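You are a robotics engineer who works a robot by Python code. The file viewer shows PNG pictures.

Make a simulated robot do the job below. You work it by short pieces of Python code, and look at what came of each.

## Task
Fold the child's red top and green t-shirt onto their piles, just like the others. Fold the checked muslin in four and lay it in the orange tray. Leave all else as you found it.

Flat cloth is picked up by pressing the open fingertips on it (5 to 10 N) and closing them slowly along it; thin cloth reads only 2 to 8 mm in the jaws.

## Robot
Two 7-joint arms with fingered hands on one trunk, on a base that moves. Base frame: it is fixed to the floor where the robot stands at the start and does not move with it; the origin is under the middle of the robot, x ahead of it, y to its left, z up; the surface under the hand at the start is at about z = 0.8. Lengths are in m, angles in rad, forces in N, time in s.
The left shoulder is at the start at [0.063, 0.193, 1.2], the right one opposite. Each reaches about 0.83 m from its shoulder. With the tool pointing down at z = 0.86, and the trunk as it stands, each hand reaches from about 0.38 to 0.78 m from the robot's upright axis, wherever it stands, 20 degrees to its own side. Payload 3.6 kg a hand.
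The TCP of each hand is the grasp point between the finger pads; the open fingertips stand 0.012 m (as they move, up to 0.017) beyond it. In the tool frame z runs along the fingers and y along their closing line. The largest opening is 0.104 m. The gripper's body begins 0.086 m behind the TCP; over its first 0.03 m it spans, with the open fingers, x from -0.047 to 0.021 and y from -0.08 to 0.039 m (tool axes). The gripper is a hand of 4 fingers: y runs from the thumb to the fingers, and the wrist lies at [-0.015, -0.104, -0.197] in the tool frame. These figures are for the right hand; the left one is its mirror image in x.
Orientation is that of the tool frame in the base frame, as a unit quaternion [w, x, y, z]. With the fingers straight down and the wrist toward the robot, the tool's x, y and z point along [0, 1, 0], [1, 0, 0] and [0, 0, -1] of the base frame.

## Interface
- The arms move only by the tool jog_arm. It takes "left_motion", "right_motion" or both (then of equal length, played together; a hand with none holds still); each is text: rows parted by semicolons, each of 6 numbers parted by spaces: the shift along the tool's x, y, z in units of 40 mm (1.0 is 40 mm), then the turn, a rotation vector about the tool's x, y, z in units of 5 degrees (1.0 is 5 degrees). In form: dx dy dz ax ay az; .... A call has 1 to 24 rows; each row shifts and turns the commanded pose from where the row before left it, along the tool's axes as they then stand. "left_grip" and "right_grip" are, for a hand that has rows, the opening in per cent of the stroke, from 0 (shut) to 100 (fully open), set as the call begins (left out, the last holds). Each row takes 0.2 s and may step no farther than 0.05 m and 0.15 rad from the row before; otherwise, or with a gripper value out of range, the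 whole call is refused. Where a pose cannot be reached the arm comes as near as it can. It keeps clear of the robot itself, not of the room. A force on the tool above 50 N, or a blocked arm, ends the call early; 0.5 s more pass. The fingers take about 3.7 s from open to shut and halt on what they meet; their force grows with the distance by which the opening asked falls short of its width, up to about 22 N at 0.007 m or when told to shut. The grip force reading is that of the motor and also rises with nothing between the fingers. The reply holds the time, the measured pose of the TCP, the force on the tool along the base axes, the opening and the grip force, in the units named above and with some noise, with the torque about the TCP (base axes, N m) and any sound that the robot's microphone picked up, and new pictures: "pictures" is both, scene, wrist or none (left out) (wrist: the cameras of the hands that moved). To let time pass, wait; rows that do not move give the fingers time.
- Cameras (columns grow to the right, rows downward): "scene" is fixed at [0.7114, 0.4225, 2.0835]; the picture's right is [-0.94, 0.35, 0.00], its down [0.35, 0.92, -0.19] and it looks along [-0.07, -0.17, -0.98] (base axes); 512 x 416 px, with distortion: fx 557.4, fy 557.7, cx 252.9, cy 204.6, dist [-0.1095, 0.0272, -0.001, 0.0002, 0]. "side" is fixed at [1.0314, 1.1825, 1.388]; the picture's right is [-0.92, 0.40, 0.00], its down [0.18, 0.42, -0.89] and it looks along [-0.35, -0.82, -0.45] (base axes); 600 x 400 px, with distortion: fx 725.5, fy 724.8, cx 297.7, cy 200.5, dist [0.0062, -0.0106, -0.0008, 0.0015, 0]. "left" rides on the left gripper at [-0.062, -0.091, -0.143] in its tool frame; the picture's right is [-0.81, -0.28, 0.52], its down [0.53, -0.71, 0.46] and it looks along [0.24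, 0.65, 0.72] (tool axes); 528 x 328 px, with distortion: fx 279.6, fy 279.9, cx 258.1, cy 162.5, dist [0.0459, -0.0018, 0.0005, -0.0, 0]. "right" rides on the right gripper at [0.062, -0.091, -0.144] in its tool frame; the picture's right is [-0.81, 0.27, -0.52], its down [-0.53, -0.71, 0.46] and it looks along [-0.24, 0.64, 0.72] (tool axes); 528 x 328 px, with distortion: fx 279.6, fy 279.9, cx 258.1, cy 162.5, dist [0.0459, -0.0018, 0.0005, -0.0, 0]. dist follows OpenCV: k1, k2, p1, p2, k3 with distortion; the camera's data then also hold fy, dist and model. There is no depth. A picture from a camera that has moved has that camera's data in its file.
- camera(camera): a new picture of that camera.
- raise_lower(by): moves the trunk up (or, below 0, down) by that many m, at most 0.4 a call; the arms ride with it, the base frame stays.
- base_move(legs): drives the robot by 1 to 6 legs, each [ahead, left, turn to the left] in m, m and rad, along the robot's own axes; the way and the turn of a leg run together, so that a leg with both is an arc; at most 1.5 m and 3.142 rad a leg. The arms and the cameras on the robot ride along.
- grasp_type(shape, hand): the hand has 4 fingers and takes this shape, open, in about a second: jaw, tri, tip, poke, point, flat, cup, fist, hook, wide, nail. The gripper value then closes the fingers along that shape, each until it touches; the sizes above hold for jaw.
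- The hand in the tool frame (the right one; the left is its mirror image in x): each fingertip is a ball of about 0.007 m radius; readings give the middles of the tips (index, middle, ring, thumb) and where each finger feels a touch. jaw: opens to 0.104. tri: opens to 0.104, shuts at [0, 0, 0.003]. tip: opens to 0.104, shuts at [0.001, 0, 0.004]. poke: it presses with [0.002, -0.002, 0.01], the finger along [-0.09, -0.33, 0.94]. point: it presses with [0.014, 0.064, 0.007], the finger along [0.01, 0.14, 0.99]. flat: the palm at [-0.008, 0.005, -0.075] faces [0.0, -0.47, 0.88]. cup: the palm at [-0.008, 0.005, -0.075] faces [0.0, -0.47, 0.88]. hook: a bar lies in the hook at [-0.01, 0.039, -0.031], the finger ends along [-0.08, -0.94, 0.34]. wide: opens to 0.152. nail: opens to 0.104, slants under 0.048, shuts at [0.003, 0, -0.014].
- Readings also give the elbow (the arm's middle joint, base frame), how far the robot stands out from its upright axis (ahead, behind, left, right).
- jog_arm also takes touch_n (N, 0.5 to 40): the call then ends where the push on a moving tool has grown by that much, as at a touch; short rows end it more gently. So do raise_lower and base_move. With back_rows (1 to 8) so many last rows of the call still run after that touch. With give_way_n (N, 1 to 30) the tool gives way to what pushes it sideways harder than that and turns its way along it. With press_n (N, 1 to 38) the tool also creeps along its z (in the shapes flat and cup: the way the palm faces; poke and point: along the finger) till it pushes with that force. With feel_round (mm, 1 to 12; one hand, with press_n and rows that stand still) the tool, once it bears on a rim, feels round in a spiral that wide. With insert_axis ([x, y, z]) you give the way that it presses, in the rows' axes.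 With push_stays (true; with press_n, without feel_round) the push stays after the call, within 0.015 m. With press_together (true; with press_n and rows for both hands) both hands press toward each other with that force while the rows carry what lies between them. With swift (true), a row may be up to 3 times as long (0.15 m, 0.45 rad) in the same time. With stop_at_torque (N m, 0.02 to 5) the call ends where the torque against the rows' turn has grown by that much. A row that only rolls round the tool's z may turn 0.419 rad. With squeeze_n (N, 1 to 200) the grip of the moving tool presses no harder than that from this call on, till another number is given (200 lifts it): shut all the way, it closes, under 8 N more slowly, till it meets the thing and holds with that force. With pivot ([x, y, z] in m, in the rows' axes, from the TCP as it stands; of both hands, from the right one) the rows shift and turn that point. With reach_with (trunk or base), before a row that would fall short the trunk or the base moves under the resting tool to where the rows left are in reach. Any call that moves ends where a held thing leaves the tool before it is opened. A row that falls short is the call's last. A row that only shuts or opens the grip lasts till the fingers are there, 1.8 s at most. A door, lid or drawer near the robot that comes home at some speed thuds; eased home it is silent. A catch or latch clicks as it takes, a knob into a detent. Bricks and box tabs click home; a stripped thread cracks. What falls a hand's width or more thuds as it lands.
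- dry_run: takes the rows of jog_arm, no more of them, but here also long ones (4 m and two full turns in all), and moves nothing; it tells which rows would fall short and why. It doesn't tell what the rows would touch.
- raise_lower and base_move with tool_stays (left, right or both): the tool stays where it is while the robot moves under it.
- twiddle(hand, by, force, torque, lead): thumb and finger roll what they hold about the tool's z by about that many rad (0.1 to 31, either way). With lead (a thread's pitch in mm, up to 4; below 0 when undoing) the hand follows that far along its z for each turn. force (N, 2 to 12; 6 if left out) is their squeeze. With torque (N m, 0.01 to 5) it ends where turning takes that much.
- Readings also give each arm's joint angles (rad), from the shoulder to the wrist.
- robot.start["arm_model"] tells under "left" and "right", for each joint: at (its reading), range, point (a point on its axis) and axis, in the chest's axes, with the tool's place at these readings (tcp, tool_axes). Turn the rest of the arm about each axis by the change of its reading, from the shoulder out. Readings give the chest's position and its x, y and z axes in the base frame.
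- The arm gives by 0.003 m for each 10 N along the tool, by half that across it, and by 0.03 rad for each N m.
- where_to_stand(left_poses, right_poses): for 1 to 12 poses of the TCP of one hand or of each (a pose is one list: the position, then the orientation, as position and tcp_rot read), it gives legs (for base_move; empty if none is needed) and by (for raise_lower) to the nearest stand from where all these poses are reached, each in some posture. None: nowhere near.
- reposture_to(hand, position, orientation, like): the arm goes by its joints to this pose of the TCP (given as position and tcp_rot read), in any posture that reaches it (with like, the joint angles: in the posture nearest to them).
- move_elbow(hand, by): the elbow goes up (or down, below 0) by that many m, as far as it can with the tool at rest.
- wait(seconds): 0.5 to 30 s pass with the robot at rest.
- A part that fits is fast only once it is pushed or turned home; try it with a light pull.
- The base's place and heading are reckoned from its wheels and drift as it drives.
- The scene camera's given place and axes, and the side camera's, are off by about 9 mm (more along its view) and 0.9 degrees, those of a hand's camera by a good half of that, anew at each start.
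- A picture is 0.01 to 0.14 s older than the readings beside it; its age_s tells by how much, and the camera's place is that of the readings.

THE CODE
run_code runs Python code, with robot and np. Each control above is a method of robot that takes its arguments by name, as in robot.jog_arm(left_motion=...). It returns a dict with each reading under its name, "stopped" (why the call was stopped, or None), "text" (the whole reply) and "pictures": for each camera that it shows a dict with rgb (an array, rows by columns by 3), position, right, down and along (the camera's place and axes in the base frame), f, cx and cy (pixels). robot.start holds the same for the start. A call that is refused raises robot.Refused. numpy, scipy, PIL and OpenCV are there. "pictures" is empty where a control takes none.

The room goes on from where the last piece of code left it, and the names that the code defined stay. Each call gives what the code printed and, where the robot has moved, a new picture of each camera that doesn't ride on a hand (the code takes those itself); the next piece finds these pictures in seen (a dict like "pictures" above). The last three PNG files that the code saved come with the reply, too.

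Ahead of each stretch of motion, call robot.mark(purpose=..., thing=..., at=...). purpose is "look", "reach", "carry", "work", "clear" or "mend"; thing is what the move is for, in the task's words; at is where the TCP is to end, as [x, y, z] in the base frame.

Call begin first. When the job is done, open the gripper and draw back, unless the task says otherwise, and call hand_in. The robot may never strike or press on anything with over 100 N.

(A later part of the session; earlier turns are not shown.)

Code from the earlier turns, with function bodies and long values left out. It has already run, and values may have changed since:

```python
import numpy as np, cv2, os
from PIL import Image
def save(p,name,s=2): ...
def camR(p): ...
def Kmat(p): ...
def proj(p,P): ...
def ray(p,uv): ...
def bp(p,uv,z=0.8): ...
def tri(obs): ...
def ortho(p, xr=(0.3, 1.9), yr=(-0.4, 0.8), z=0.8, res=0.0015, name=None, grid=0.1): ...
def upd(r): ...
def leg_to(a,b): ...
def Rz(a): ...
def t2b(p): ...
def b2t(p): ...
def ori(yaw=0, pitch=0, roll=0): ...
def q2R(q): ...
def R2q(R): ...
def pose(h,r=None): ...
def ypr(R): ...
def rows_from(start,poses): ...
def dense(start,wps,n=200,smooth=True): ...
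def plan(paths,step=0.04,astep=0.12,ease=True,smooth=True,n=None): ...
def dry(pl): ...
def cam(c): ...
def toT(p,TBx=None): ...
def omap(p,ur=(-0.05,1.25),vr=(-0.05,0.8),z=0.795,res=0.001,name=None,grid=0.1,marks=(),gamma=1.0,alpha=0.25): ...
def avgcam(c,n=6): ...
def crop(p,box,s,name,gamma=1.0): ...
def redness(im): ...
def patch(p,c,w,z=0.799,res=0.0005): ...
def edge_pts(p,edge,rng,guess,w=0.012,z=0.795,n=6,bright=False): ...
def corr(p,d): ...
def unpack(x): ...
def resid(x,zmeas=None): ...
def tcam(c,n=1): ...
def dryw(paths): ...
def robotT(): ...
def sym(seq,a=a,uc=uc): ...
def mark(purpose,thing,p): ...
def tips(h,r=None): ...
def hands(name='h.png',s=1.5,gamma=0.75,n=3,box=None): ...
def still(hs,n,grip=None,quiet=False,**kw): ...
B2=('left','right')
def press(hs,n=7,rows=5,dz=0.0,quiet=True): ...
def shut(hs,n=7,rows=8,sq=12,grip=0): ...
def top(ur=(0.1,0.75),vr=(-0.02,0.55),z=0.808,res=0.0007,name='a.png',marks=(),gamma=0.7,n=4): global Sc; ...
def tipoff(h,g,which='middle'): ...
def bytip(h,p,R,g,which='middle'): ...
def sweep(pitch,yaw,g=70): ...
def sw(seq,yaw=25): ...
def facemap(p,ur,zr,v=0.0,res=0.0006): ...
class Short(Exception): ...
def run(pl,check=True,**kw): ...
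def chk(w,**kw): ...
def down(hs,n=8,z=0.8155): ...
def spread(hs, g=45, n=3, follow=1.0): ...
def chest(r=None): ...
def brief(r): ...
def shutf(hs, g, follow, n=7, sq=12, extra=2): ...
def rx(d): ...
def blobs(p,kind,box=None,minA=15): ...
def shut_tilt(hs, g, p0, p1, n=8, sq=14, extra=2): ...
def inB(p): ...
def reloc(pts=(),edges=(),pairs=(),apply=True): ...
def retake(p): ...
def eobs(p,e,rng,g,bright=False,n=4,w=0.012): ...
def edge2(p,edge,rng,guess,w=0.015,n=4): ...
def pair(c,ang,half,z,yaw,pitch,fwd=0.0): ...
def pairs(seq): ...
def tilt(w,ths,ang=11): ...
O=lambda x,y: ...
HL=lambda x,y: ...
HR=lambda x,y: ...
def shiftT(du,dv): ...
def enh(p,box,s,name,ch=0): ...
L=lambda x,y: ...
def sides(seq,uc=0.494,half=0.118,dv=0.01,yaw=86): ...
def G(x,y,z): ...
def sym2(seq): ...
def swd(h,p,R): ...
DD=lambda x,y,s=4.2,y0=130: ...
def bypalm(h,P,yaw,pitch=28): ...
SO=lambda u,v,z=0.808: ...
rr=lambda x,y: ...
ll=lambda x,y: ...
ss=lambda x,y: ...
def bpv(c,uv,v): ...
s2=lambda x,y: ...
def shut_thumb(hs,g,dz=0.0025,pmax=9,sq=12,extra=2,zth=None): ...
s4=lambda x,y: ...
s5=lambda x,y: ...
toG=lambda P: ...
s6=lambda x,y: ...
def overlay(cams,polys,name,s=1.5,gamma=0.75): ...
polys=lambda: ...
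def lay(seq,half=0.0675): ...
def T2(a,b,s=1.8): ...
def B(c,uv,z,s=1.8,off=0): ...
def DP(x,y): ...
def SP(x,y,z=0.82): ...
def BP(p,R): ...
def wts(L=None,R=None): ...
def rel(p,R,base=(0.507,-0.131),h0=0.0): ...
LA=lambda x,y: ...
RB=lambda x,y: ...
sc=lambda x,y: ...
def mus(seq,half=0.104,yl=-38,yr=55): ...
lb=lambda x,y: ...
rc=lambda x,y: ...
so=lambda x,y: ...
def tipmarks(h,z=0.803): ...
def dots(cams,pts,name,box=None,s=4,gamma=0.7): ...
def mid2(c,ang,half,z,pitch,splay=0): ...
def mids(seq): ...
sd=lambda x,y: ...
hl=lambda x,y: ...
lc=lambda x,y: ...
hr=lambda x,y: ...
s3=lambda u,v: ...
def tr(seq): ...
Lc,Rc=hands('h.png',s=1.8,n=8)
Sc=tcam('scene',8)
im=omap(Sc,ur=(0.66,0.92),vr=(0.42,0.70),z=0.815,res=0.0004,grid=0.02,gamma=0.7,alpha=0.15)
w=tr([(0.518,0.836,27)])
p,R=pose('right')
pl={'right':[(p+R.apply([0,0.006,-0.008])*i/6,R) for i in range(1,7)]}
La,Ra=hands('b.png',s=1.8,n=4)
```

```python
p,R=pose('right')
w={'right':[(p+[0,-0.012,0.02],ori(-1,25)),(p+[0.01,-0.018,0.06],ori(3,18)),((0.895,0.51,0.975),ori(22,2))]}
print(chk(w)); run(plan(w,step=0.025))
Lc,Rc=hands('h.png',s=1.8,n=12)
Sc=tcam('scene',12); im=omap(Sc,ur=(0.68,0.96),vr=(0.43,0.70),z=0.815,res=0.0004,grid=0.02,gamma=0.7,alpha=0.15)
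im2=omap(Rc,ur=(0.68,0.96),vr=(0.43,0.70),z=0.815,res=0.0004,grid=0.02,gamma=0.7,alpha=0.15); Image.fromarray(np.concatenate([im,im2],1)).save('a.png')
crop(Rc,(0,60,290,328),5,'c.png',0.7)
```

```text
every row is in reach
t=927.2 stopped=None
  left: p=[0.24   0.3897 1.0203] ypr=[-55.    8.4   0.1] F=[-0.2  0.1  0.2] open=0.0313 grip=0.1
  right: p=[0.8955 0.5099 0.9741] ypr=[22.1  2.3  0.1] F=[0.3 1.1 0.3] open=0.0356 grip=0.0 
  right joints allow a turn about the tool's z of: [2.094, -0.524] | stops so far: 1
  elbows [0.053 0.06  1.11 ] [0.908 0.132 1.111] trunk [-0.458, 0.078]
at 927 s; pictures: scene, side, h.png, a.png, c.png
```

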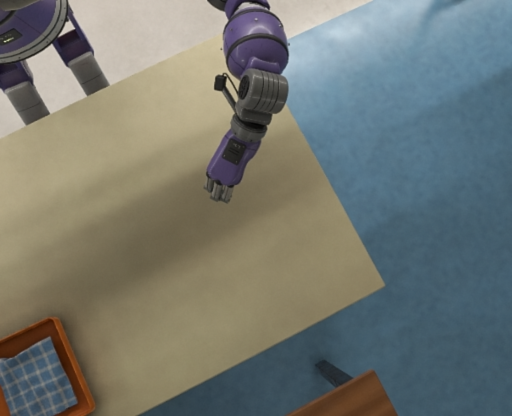

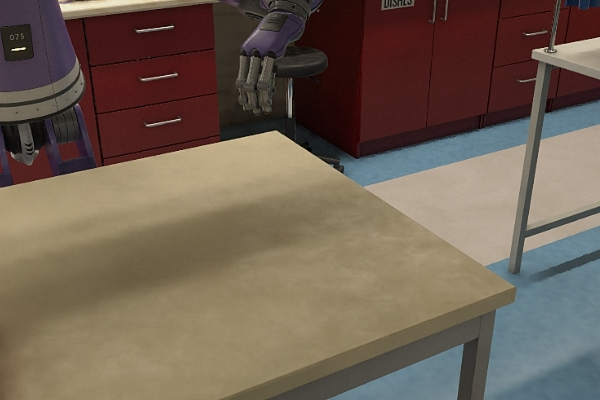

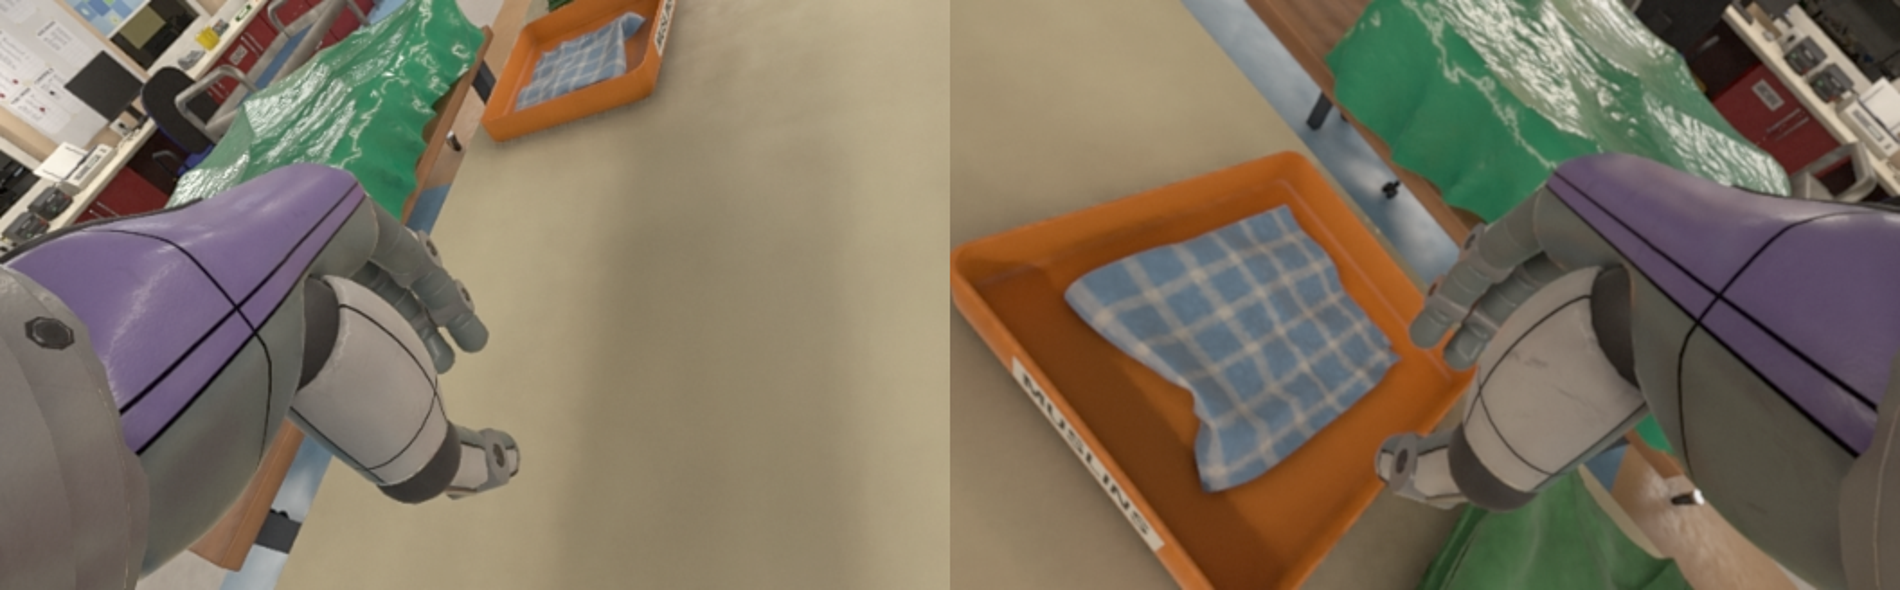

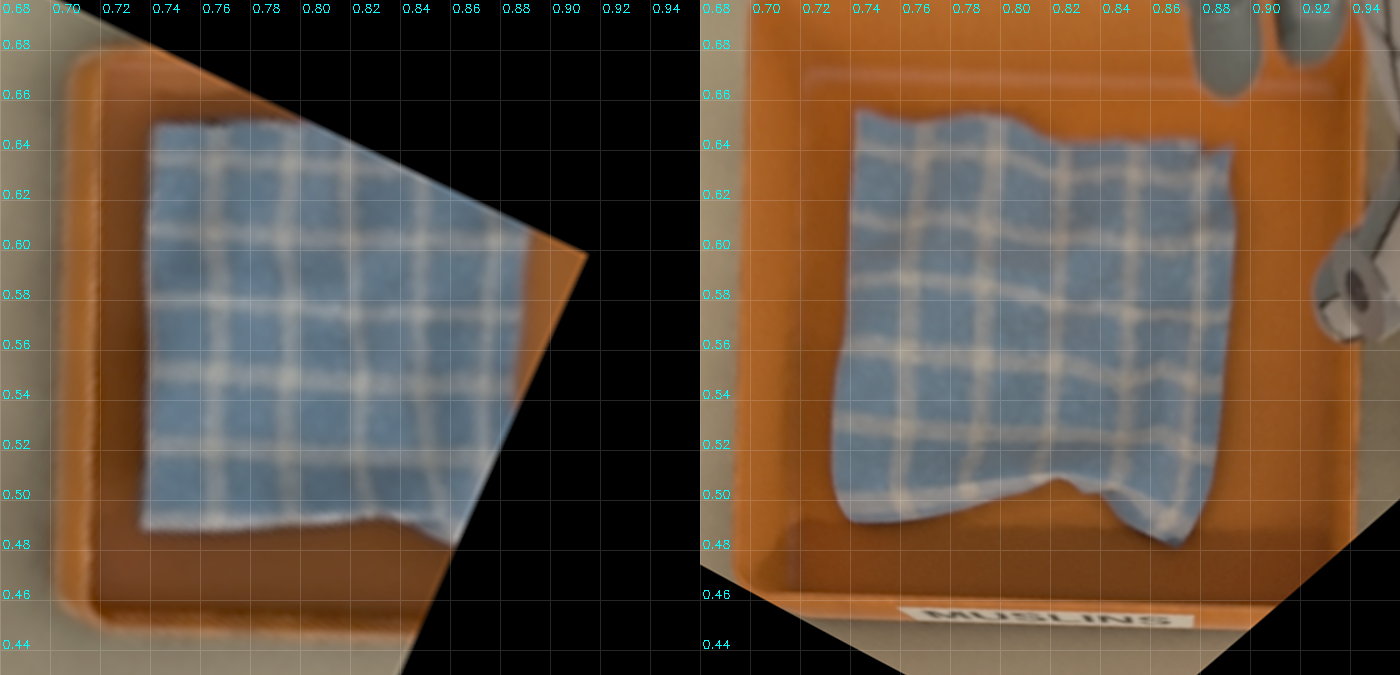

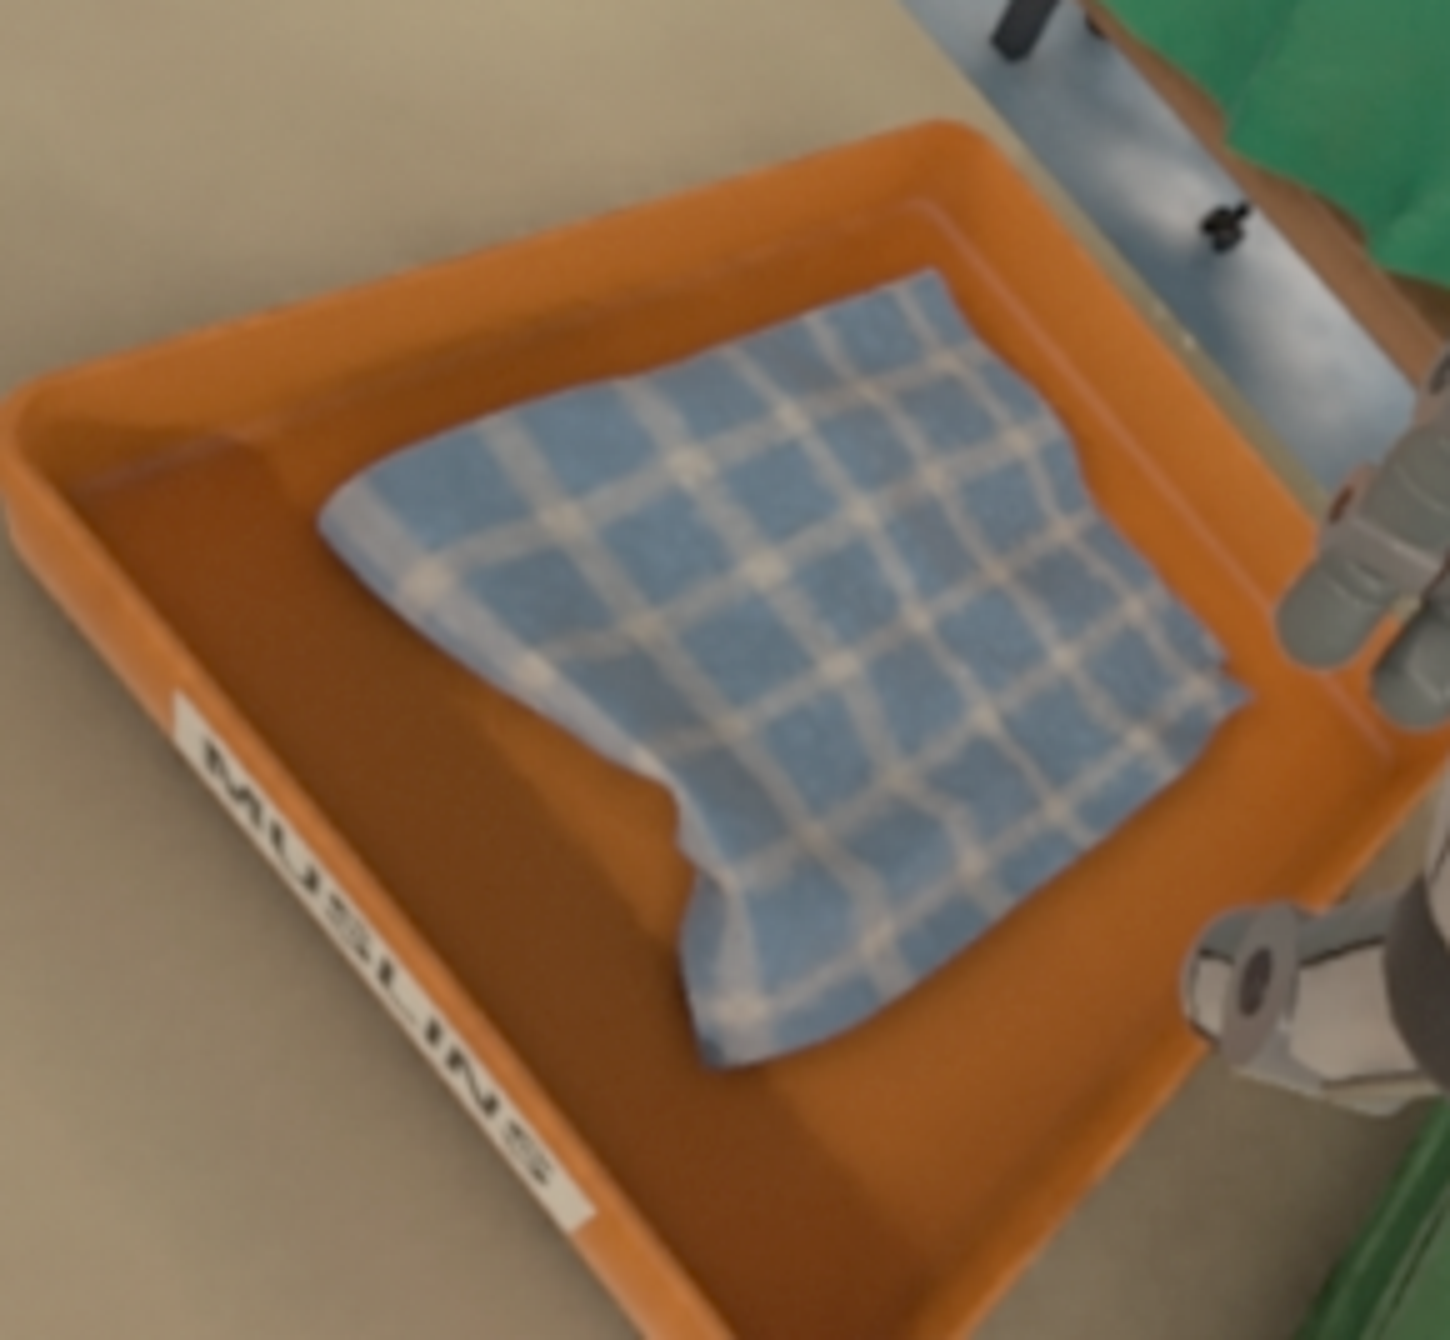

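```python
Sc=tcam('scene',40); Rc=tcam('right',30); Lc=tcam('left',30)
crop(Sc,(0,320,100,416),11,'a.png',0.55); enh(Lc,(275,0,370,70),12,'b.png')
c5=lambda x,y:(Rc,np.array([(x+0.5)/5-0.5,(y+0.5)/5+60-0.5]))
s4=lambda x,y:(Sc,proj(Sc,np.array([[0.68+x*0.0004,0.70-y*0.0004,0.815]]))[0])
rows={'col1':[((950,360),(213,160)),((868,388),(213,233)),((790,413),(216,302)),((692,463),(218,376)),((562,520),(220,448)),((432,580),(218,520))],
'col2':[((1020,437),(287,160)),((935,473),(290,237)),((860,510),(292,308)),((763,568),(292,380)),((645,625),(293,452)),((535,670),(290,520))],
'col3':[((1068,535),(347,168)),((998,573),(353,240)),((920,617),(357,313)),((838,667),(361,383)),((735,728),(363,455)),((648,762),(365,520))],
'col4':[((1133,605),(420,180)),((1067,658),(420,241)),((990,715),(420,313)),((895,778),(420,385)),((820,835),(428,458)),((728,885),(437,522))],
'col5':[((1140,738),(494,243)),((1057,805),(488,316)),((970,865),(485,388)),((878,938),(482,458))]}
for k,v in rows.items(): print(k,[np.round(tri([c5(*a),s4(*b)])[0],3).tolist() for a,b in v])
```

```text
col1 [[0.767, 0.637, 0.814], [0.765, 0.608, 0.818], [0.764, 0.581, 0.825], [0.765, 0.552, 0.826], [0.765, 0.523, 0.826], [0.764, 0.495, 0.827]]
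col2 [[0.796, 0.637, 0.816], [0.795, 0.606, 0.82], [0.794, 0.578, 0.825], [0.794, 0.55, 0.825], [0.793, 0.521, 0.827], [0.791, 0.496, 0.832]]
col3 [[0.824, 0.634, 0.807], [0.823, 0.605, 0.813], [0.822, 0.576, 0.819], [0.822, 0.548, 0.824], [0.821, 0.52, 0.828], [0.818, 0.497, 0.839]]
col4 [[0.851, 0.629, 0.814], [0.851, 0.604, 0.812], [0.85, 0.576, 0.813], [0.849, 0.547, 0.815], [0.849, 0.519, 0.826], [0.847, 0.495, 0.838]]
col5 [[0.879, 0.603, 0.815], [0.878, 0.574, 0.813], [0.875, 0.546, 0.816], [0.873, 0.518, 0.819]]
at 927 s; pictures: a.png, b.png
```

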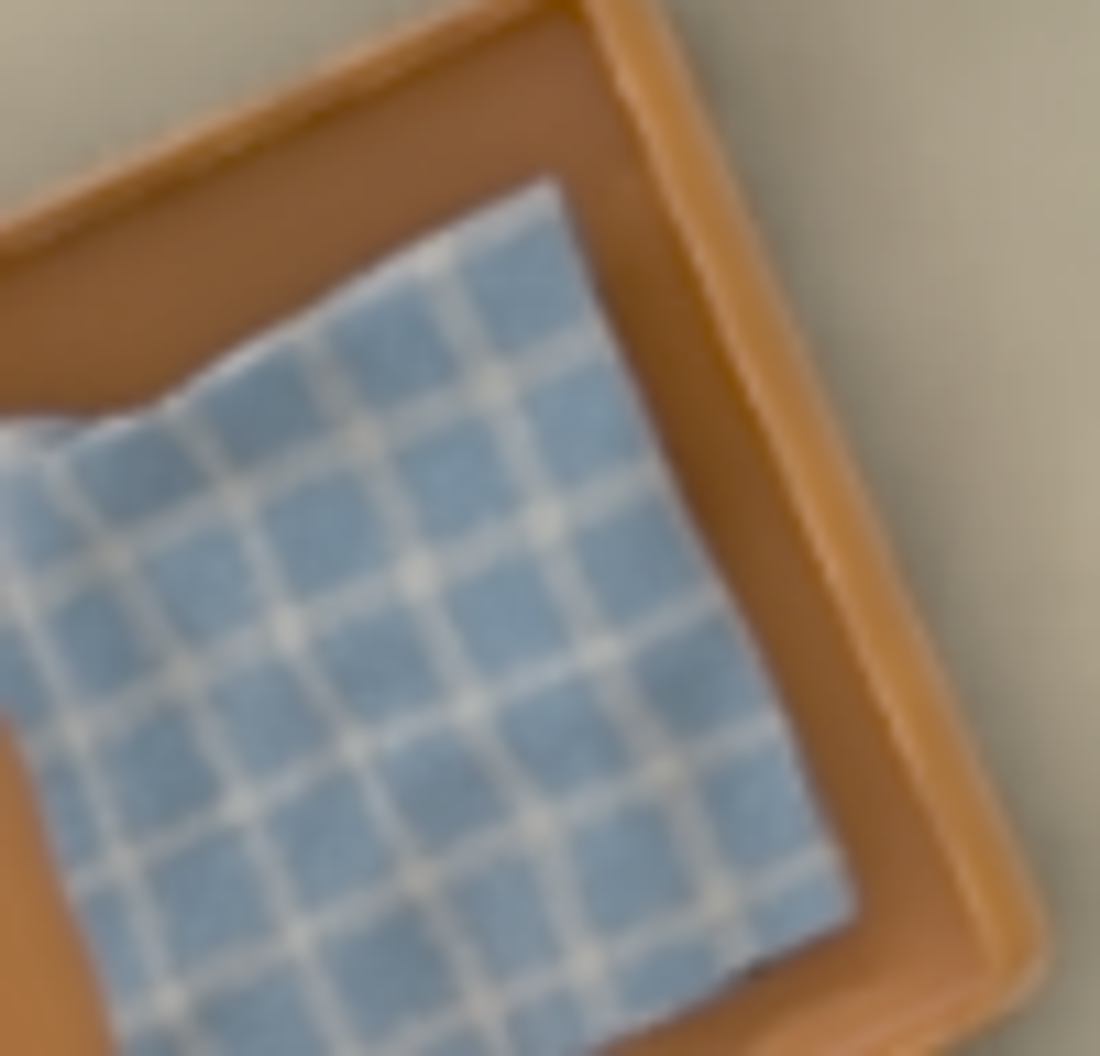

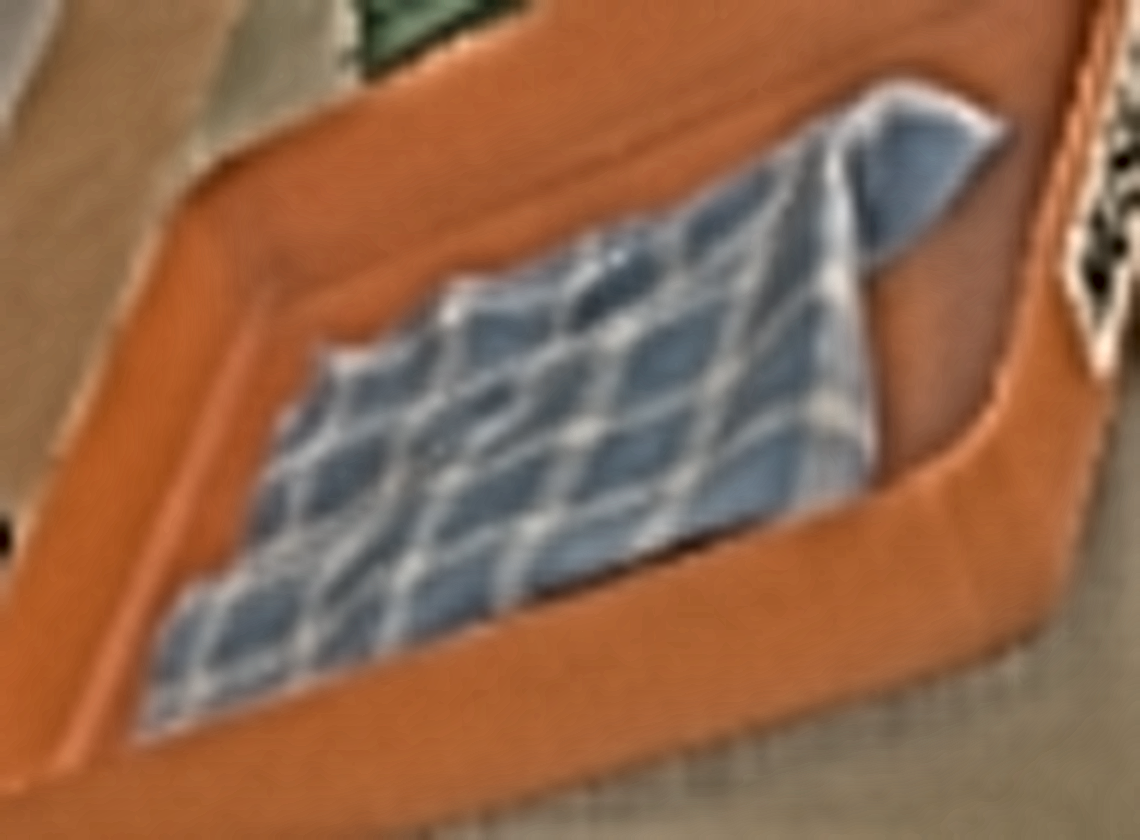

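```python
for yaw,pt in ((20,-12),(25,-8),(35,-5),(10,-15)):
    w={'right':[((0.85,0.515,0.91),ori(yaw,pt/2)),((0.828,0.509,0.862),ori(yaw,pt)),((0.828,0.503,0.845),ori(yaw,pt)),((0.828,0.492,0.812),ori(yaw,pt))]}
    print(yaw,pt,[swd('right',*x) for x in w['right']],chk(w,step=0.02))
print('near rim',[np.round(bp(*c5(*q),0.85),3) for q in [(60,500),(350,880),(640,1240)]])
```

```text
20 -12 [0.56, 0.574, 0.573, 0.574] every row is in reach
25 -8 [0.562, 0.569, 0.569, 0.57] every row is in reach
35 -5 [0.573, 0.576, 0.575, 0.577] every row is in reach
10 -15 [0.554, 0.576, 0.575, 0.575] every row is in reach
near rim [array([0.735, 0.455, 0.85 ]), array([0.812, 0.451, 0.85 ]), array([0.885, 0.449, 0.85 ])]
at 927 s; pictures: scene, side
```

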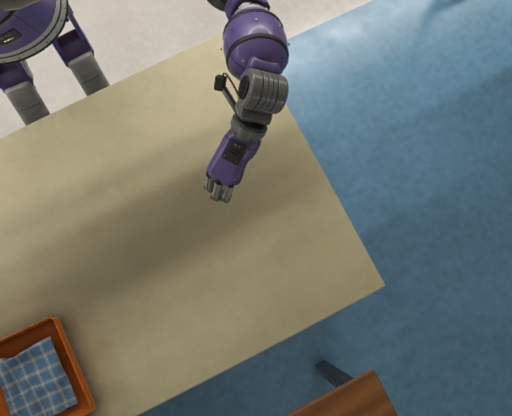

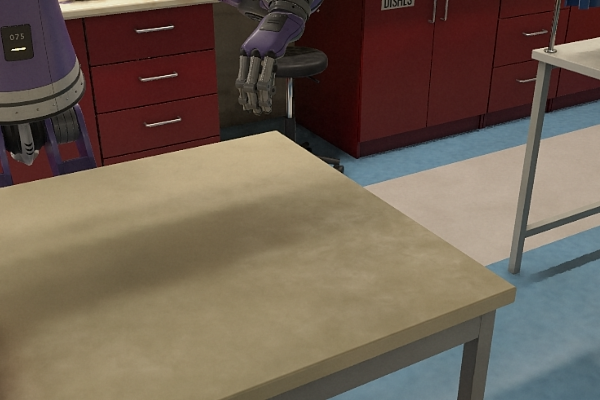

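```python
mark('work','checked muslin',(0.82,0.489,0.817))
Rp=ori(10,-12)
w={'right':[((0.84,0.512,0.905),ori(14,-7)),((0.82,0.507,0.858),Rp)]}
run(plan(w,step=0.025),grip={'right':12},quiet=True)
w={'right':[((0.82,0.501,0.843),Rp),((0.82,0.489,0.822),Rp)]}
r=run(plan(w,step=0.01),touch_n=4)
r=still(['right'],4,press_n=6); print(tips('right'))
Ra=tcam('right',4); crop(Ra,(0,60,330,328),4,'b.png',0.7)
p,R=pose('right')
mark('clear','checked muslin',(0.895,0.49,0.985))
w={'right':[(p+[0,0.002,0.045],R),((0.895,0.50,0.975),ori(22,2))]}
print(chk(w)); run(plan(w,step=0.025),grip={'right':35})
Lc,Rc=hands('h.png',s=1.8,n=12)
Sc=tcam('scene',12); im=omap(Sc,ur=(0.68,0.96),vr=(0.43,0.70),z=0.815,res=0.0004,grid=0.02,gamma=0.7,alpha=0.15)
im2=omap(Rc,ur=(0.68,0.96),vr=(0.43,0.70),z=0.815,res=0.0004,grid=0.02,gamma=0.7,alpha=0.15); Image.fromarray(np.concatenate([im,im2],1)).save('a.png')
```

```text
t=931.1 stopped=None
  left: p=[0.2401 0.3897 1.0204] ypr=[-55.1   8.5   0.2] F=[-0.2  0.1  0.2] open=0.0313 grip=0.1
  right: p=[0.82   0.4886 0.8226] ypr=[  9.9 -12.3   0.3] F=[0.4 1.4 0.6] open=0.0111 grip=0.0 
  right joints allow a turn about the tool's z of: [1.396, -0.524] | stops so far: 1
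  elbows [0.053 0.06  1.11 ] [0.852 0.143 1.06 ] trunk [-0.458, 0.078]
t=932.4 stopped=None
  left: p=[0.24   0.3895 1.0203] ypr=[-55.1   8.5   0.2] F=[-0.3  0.1  0.1] open=0.0313 grip=0.1
  right: p=[0.8208 0.4887 0.8203] ypr=[  9.9 -12.    0.3] F=[1.4 1.6 4.8] open=0.0105 grip=0.1 
  right joints allow a turn about the tool's z of: [1.396, -0.524] | stops so far: 1
  elbows [0.053 0.06  1.11 ] [0.852 0.143 1.059] trunk [-0.458, 0.078]
[[0.8129 0.4978 0.8146]
 [0.8293 0.5015 0.814 ]
 [0.8467 0.5063 0.8173]
 [0.8232 0.4742 0.8201]]
every row is in reach
t=934.6 stopped=None
  left: p=[0.2401 0.3897 1.0203] ypr=[-55.    8.5   0.2] F=[-0.1  0.   0.1] open=0.0313 grip=0.0
  right: p=[0.8938 0.5002 0.9731] ypr=[22.2  1.6 -0.2] F=[0.2 0.9 0.1] open=0.0362 grip=0.0 
  right joints allow a turn about the tool's z of: [2.269, -0.524] | stops so far: 1
  elbows [0.053 0.06  1.11 ] [0.911 0.124 1.104] trunk [-0.458, 0.078]
at 935 s; pictures: scene, side, b.png, h.png, a.png
```

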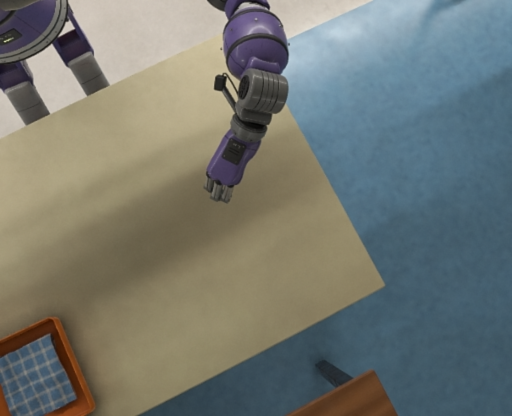

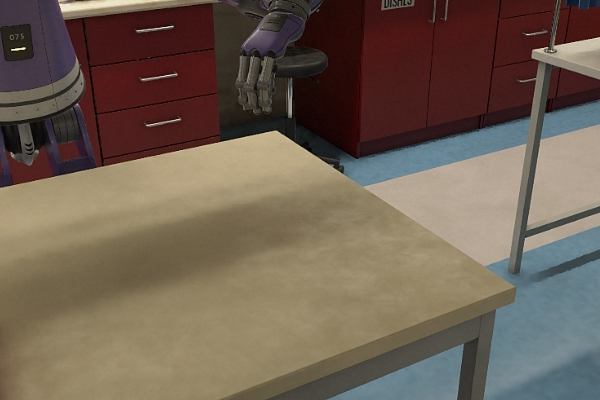

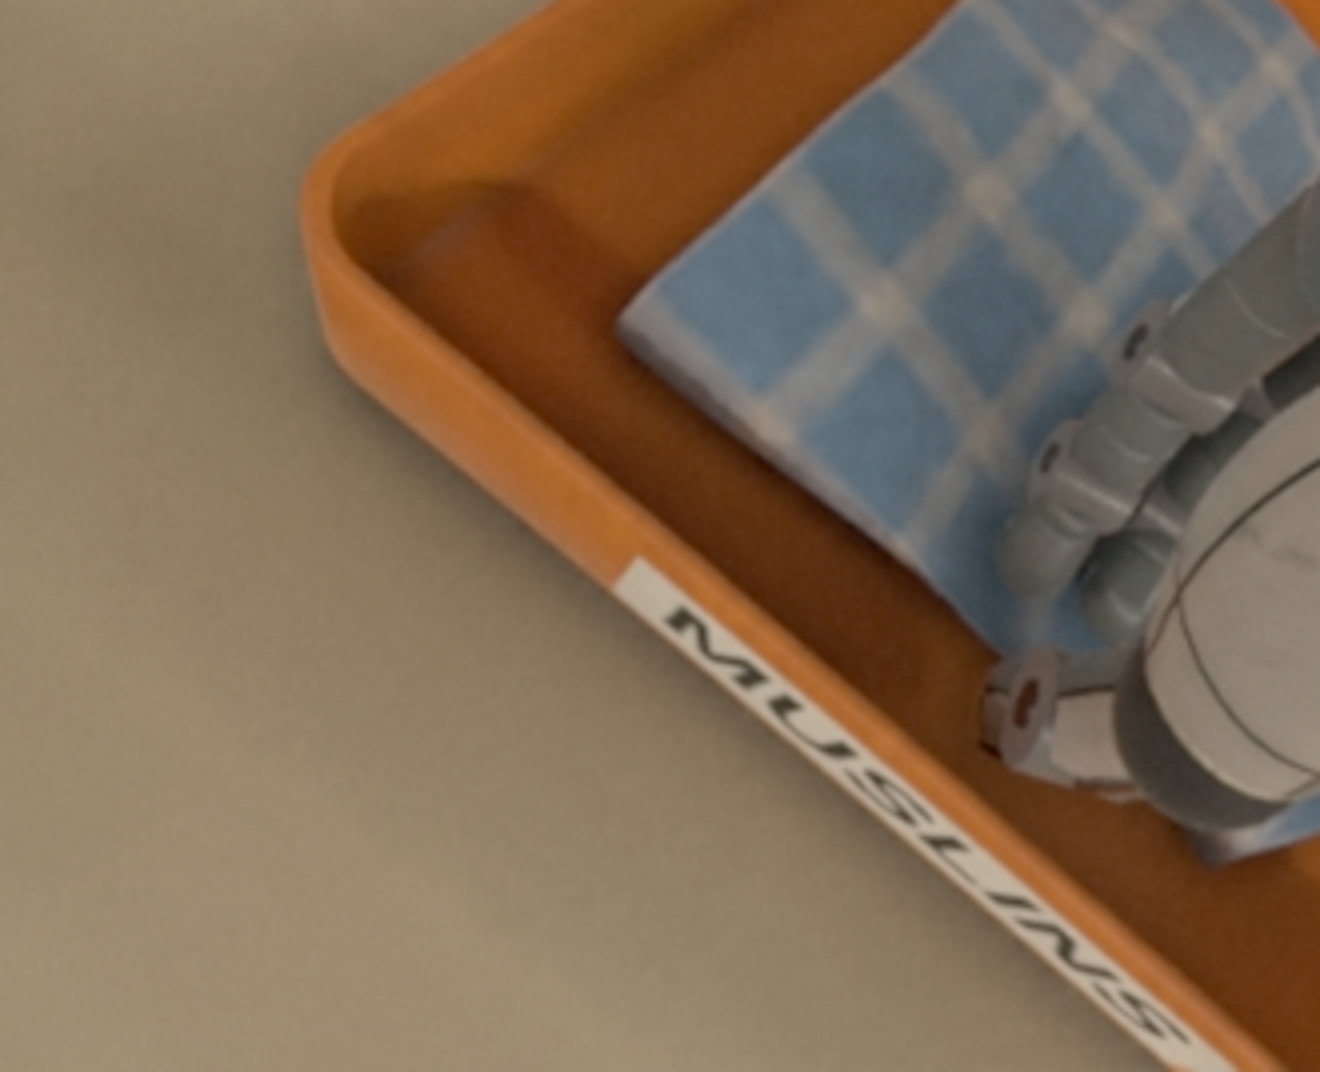

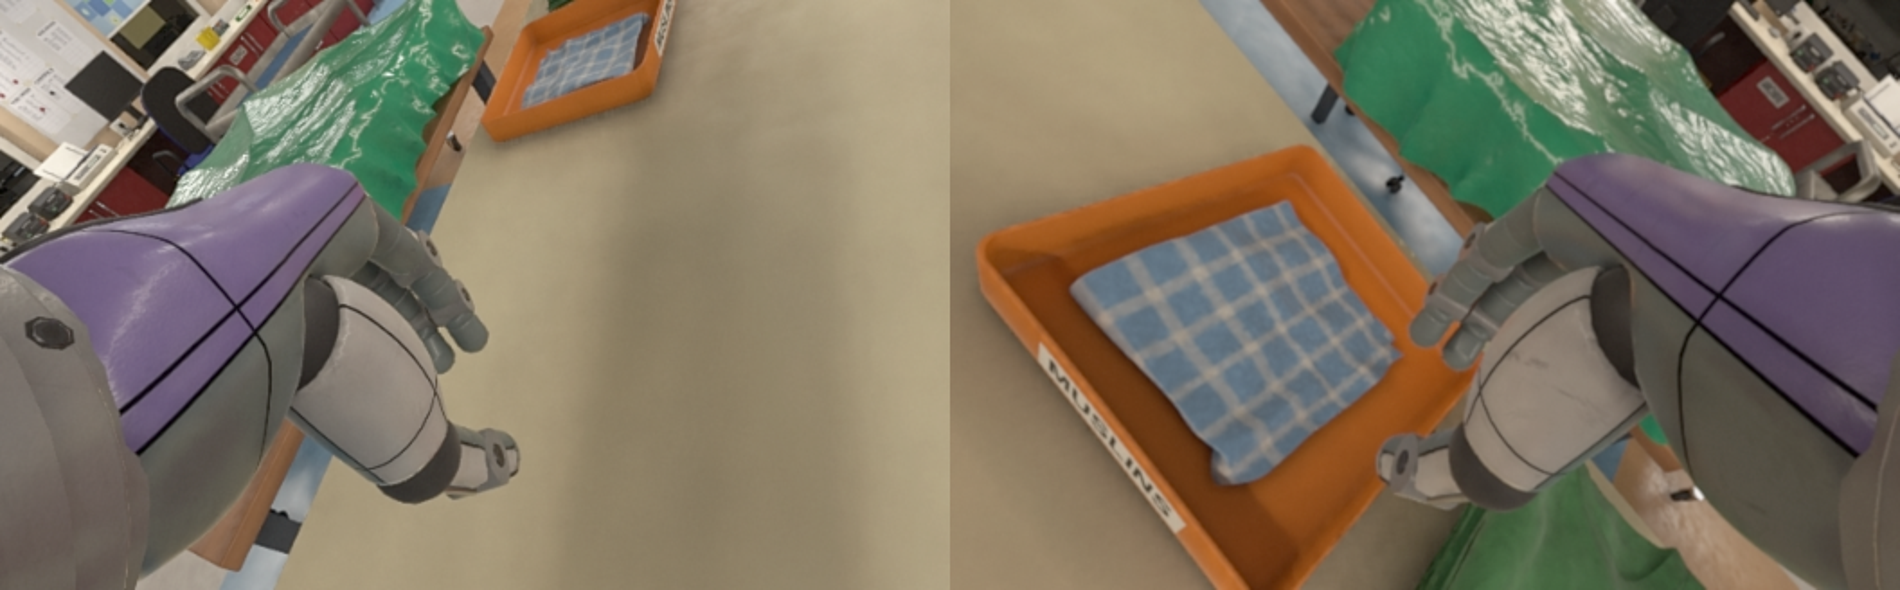

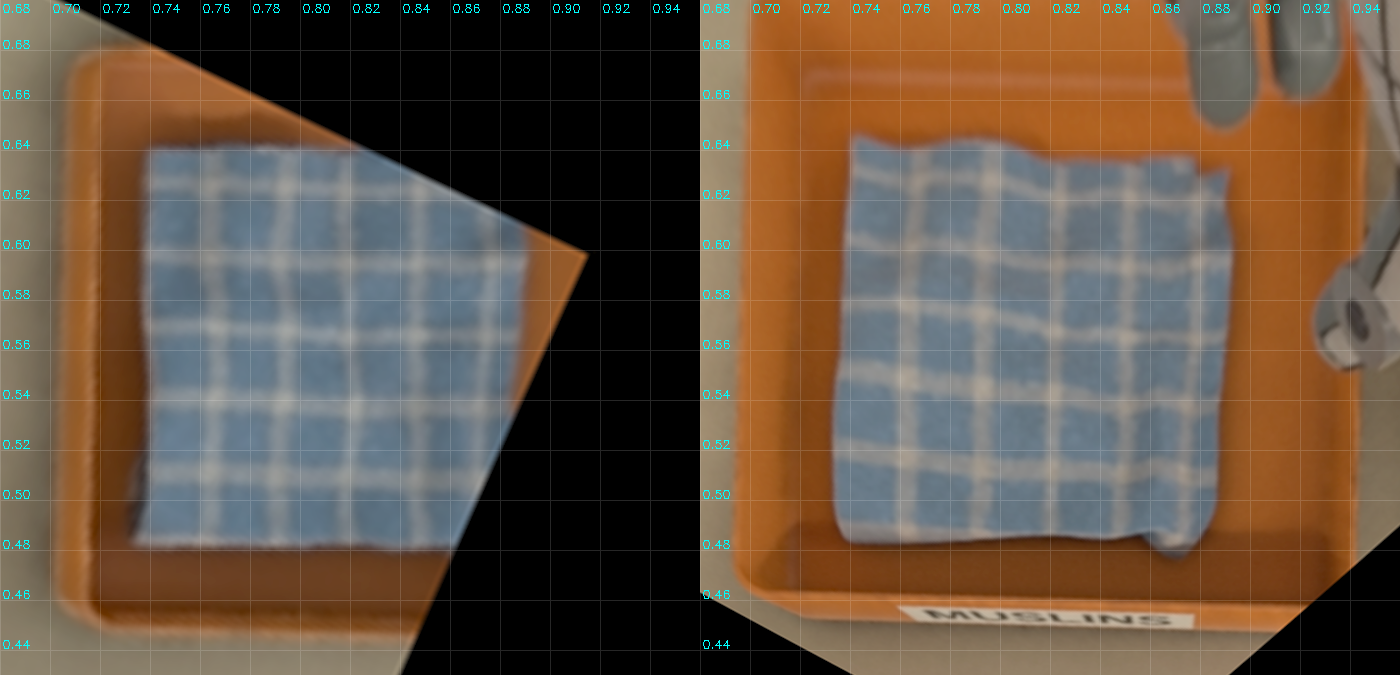

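```python
mark('clear','checked muslin',(0.76,0.33,1.06))
w={'left':[((0.31,0.31,1.04),ori(-72,24))],'right':[((0.76,0.33,1.06),ori(15,10))]}
print([swd(h,*w[h][0]) for h in B2],chk(w)); run(plan(w,step=0.03),grip={'left':100,'right':100},hold=4)
Lc,Rc=hands('h.png',s=1.8,n=20)
print(proj(Lc,np.array([[1.045,0.13,0.87],[1.085,0.56,0.85],[0.817,0.565,0.82]])))
```

```text
[0.381, 0.295] every row is in reach
t=937.3 stopped=None
  left: p=[0.3093 0.3096 1.0395] ypr=[-72.   23.8  -0.2] F=[-1.   0.2  0.4] open=0.1029 grip=0.1
  right: p=[0.76   0.3297 1.06  ] ypr=[15.3 10.  -0.1] F=[0.3 0.7 0.1] open=0.0977 grip=0.0 
  left joints allow a turn about the tool's z of: [2.618, -3.142] | right joints allow a turn about the tool's z of: [2.094, -3.665] | stops so far: 1
  elbows [0.044 0.01  1.092] [0.98  0.004 1.108] trunk [-0.458, 0.078]
[[414.9543  23.0938]
 [280.5978 102.1873]
 [270.5671 153.4625]]
at 938 s; pictures: scene, side, h.png
```

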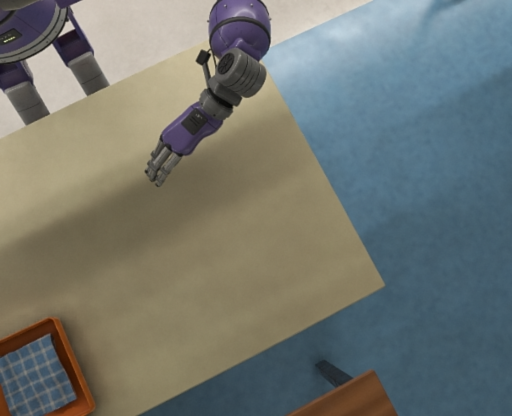

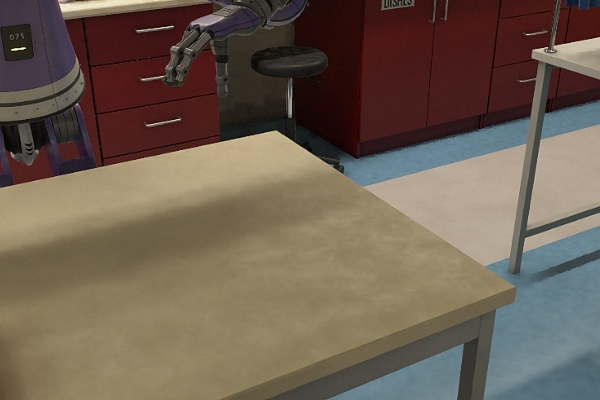

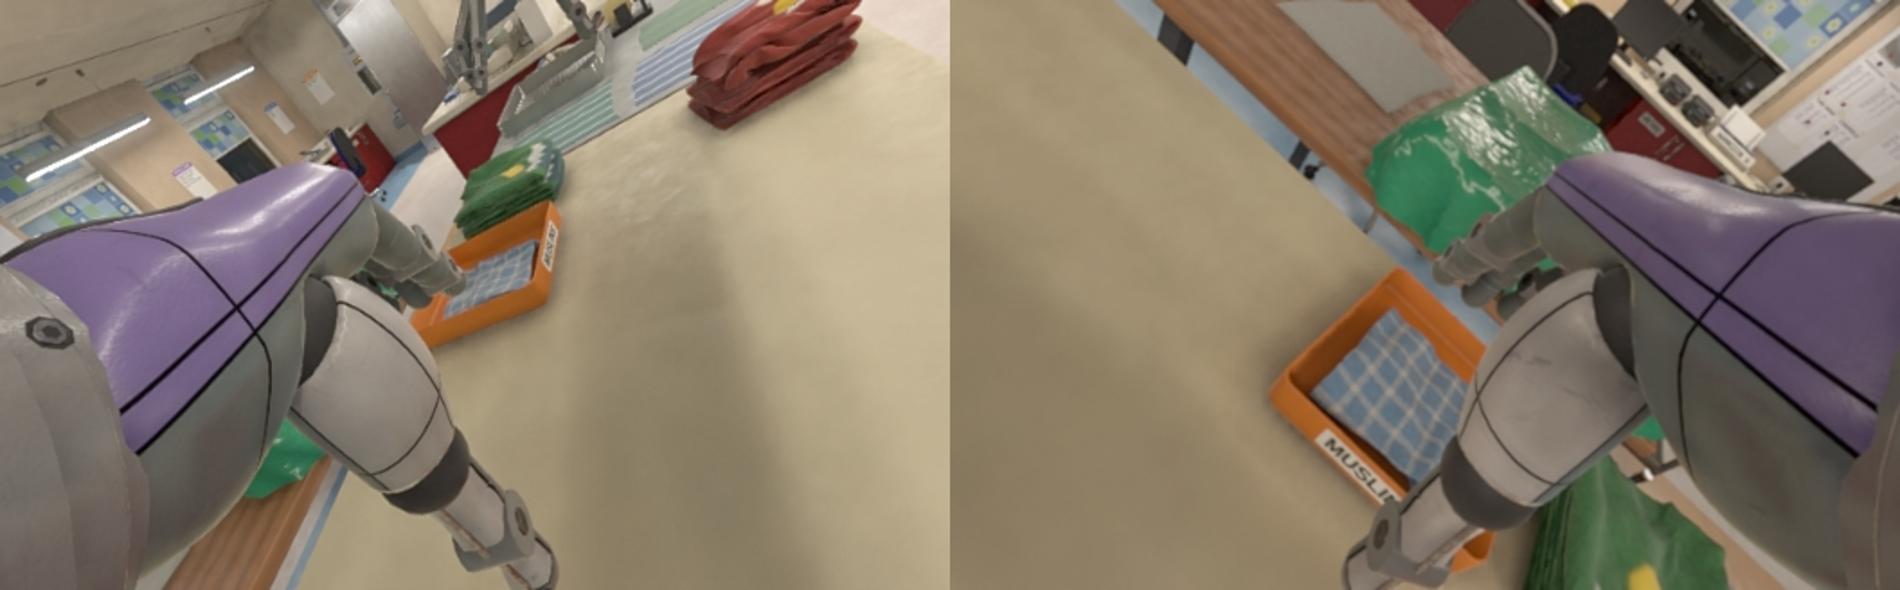

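```python
Lc=tcam('left',40)
crop(Lc,(365,0,495,85),10,'a.png',0.6); crop(Lc,(235,65,330,150),10,'b.png',0.6)
for nm,uv in dict(redFL=(725,129),redNL=(857,48)).items(): print(nm,np.round(bp(Lc,np.array(uv)/1.8-0.2,0.803),3))
```

```text
redFL [0.959 0.196 0.803]
redNL [1.003 0.031 0.803]
at 941 s; pictures: a.png, b.png
```

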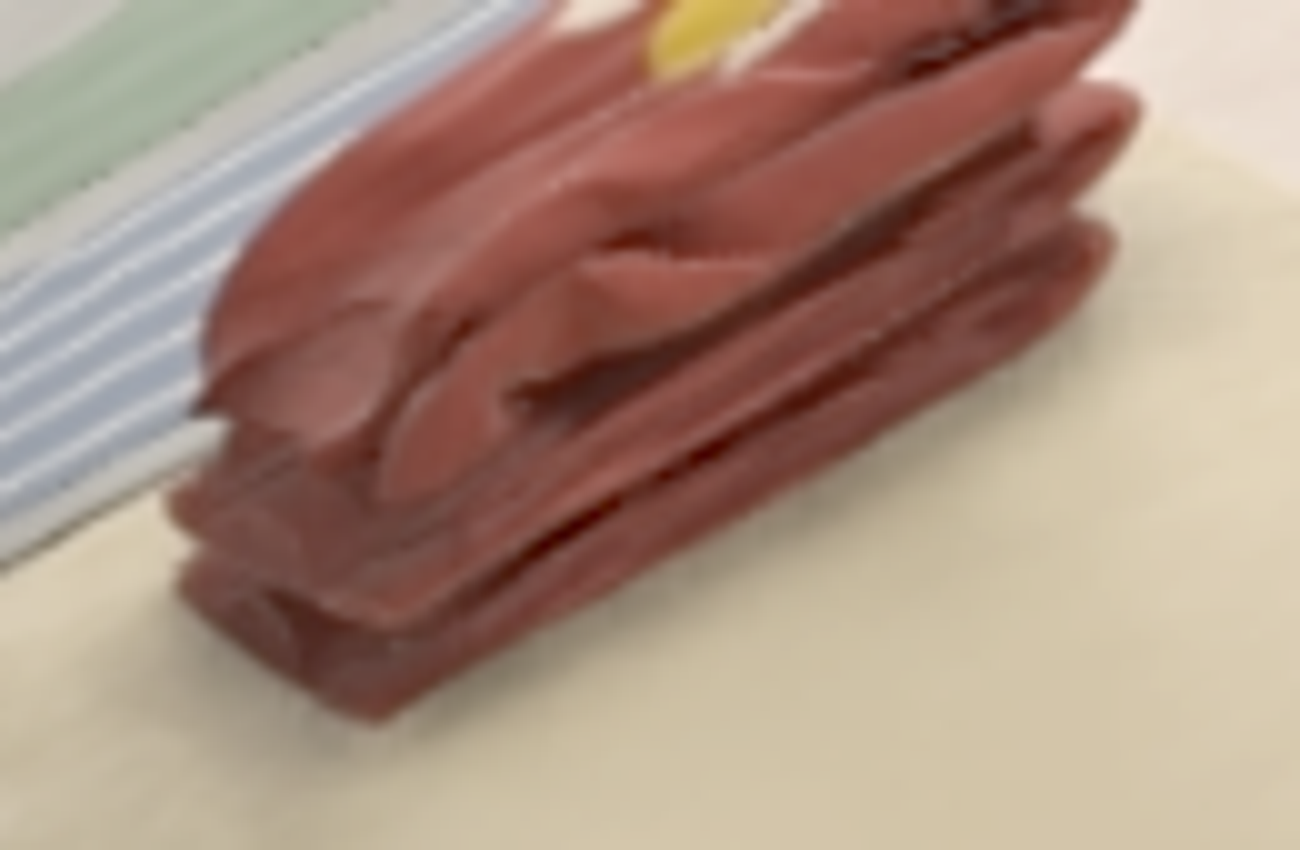

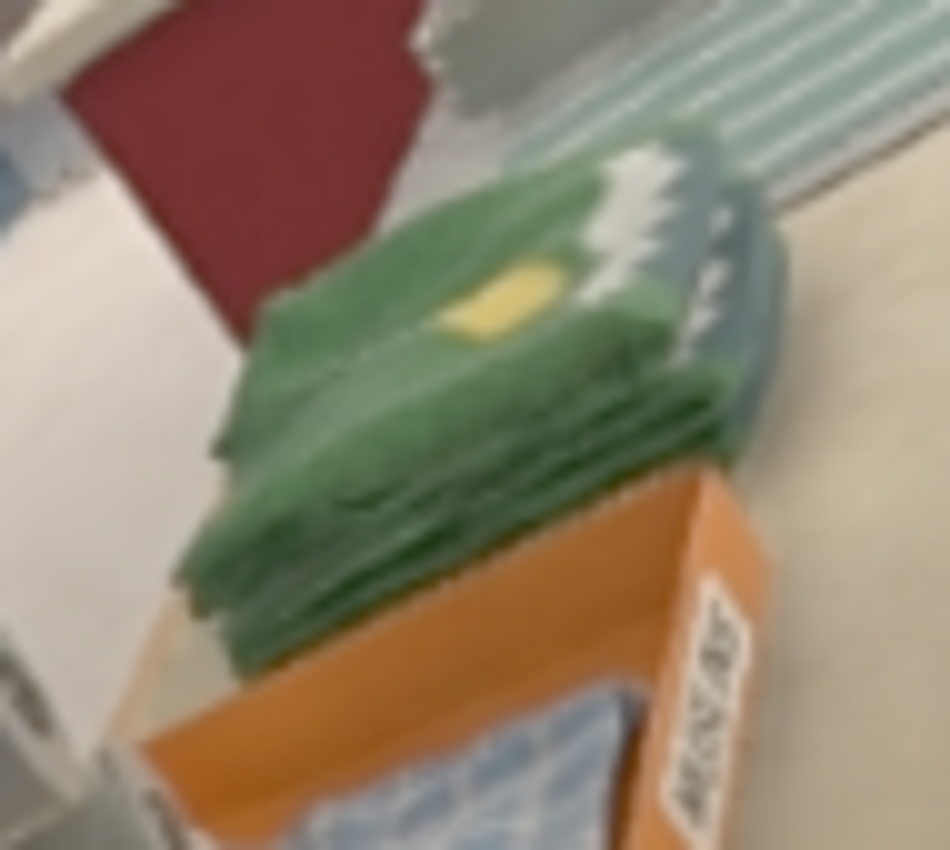

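Request:
hand_in()

```text
Handed in.
```

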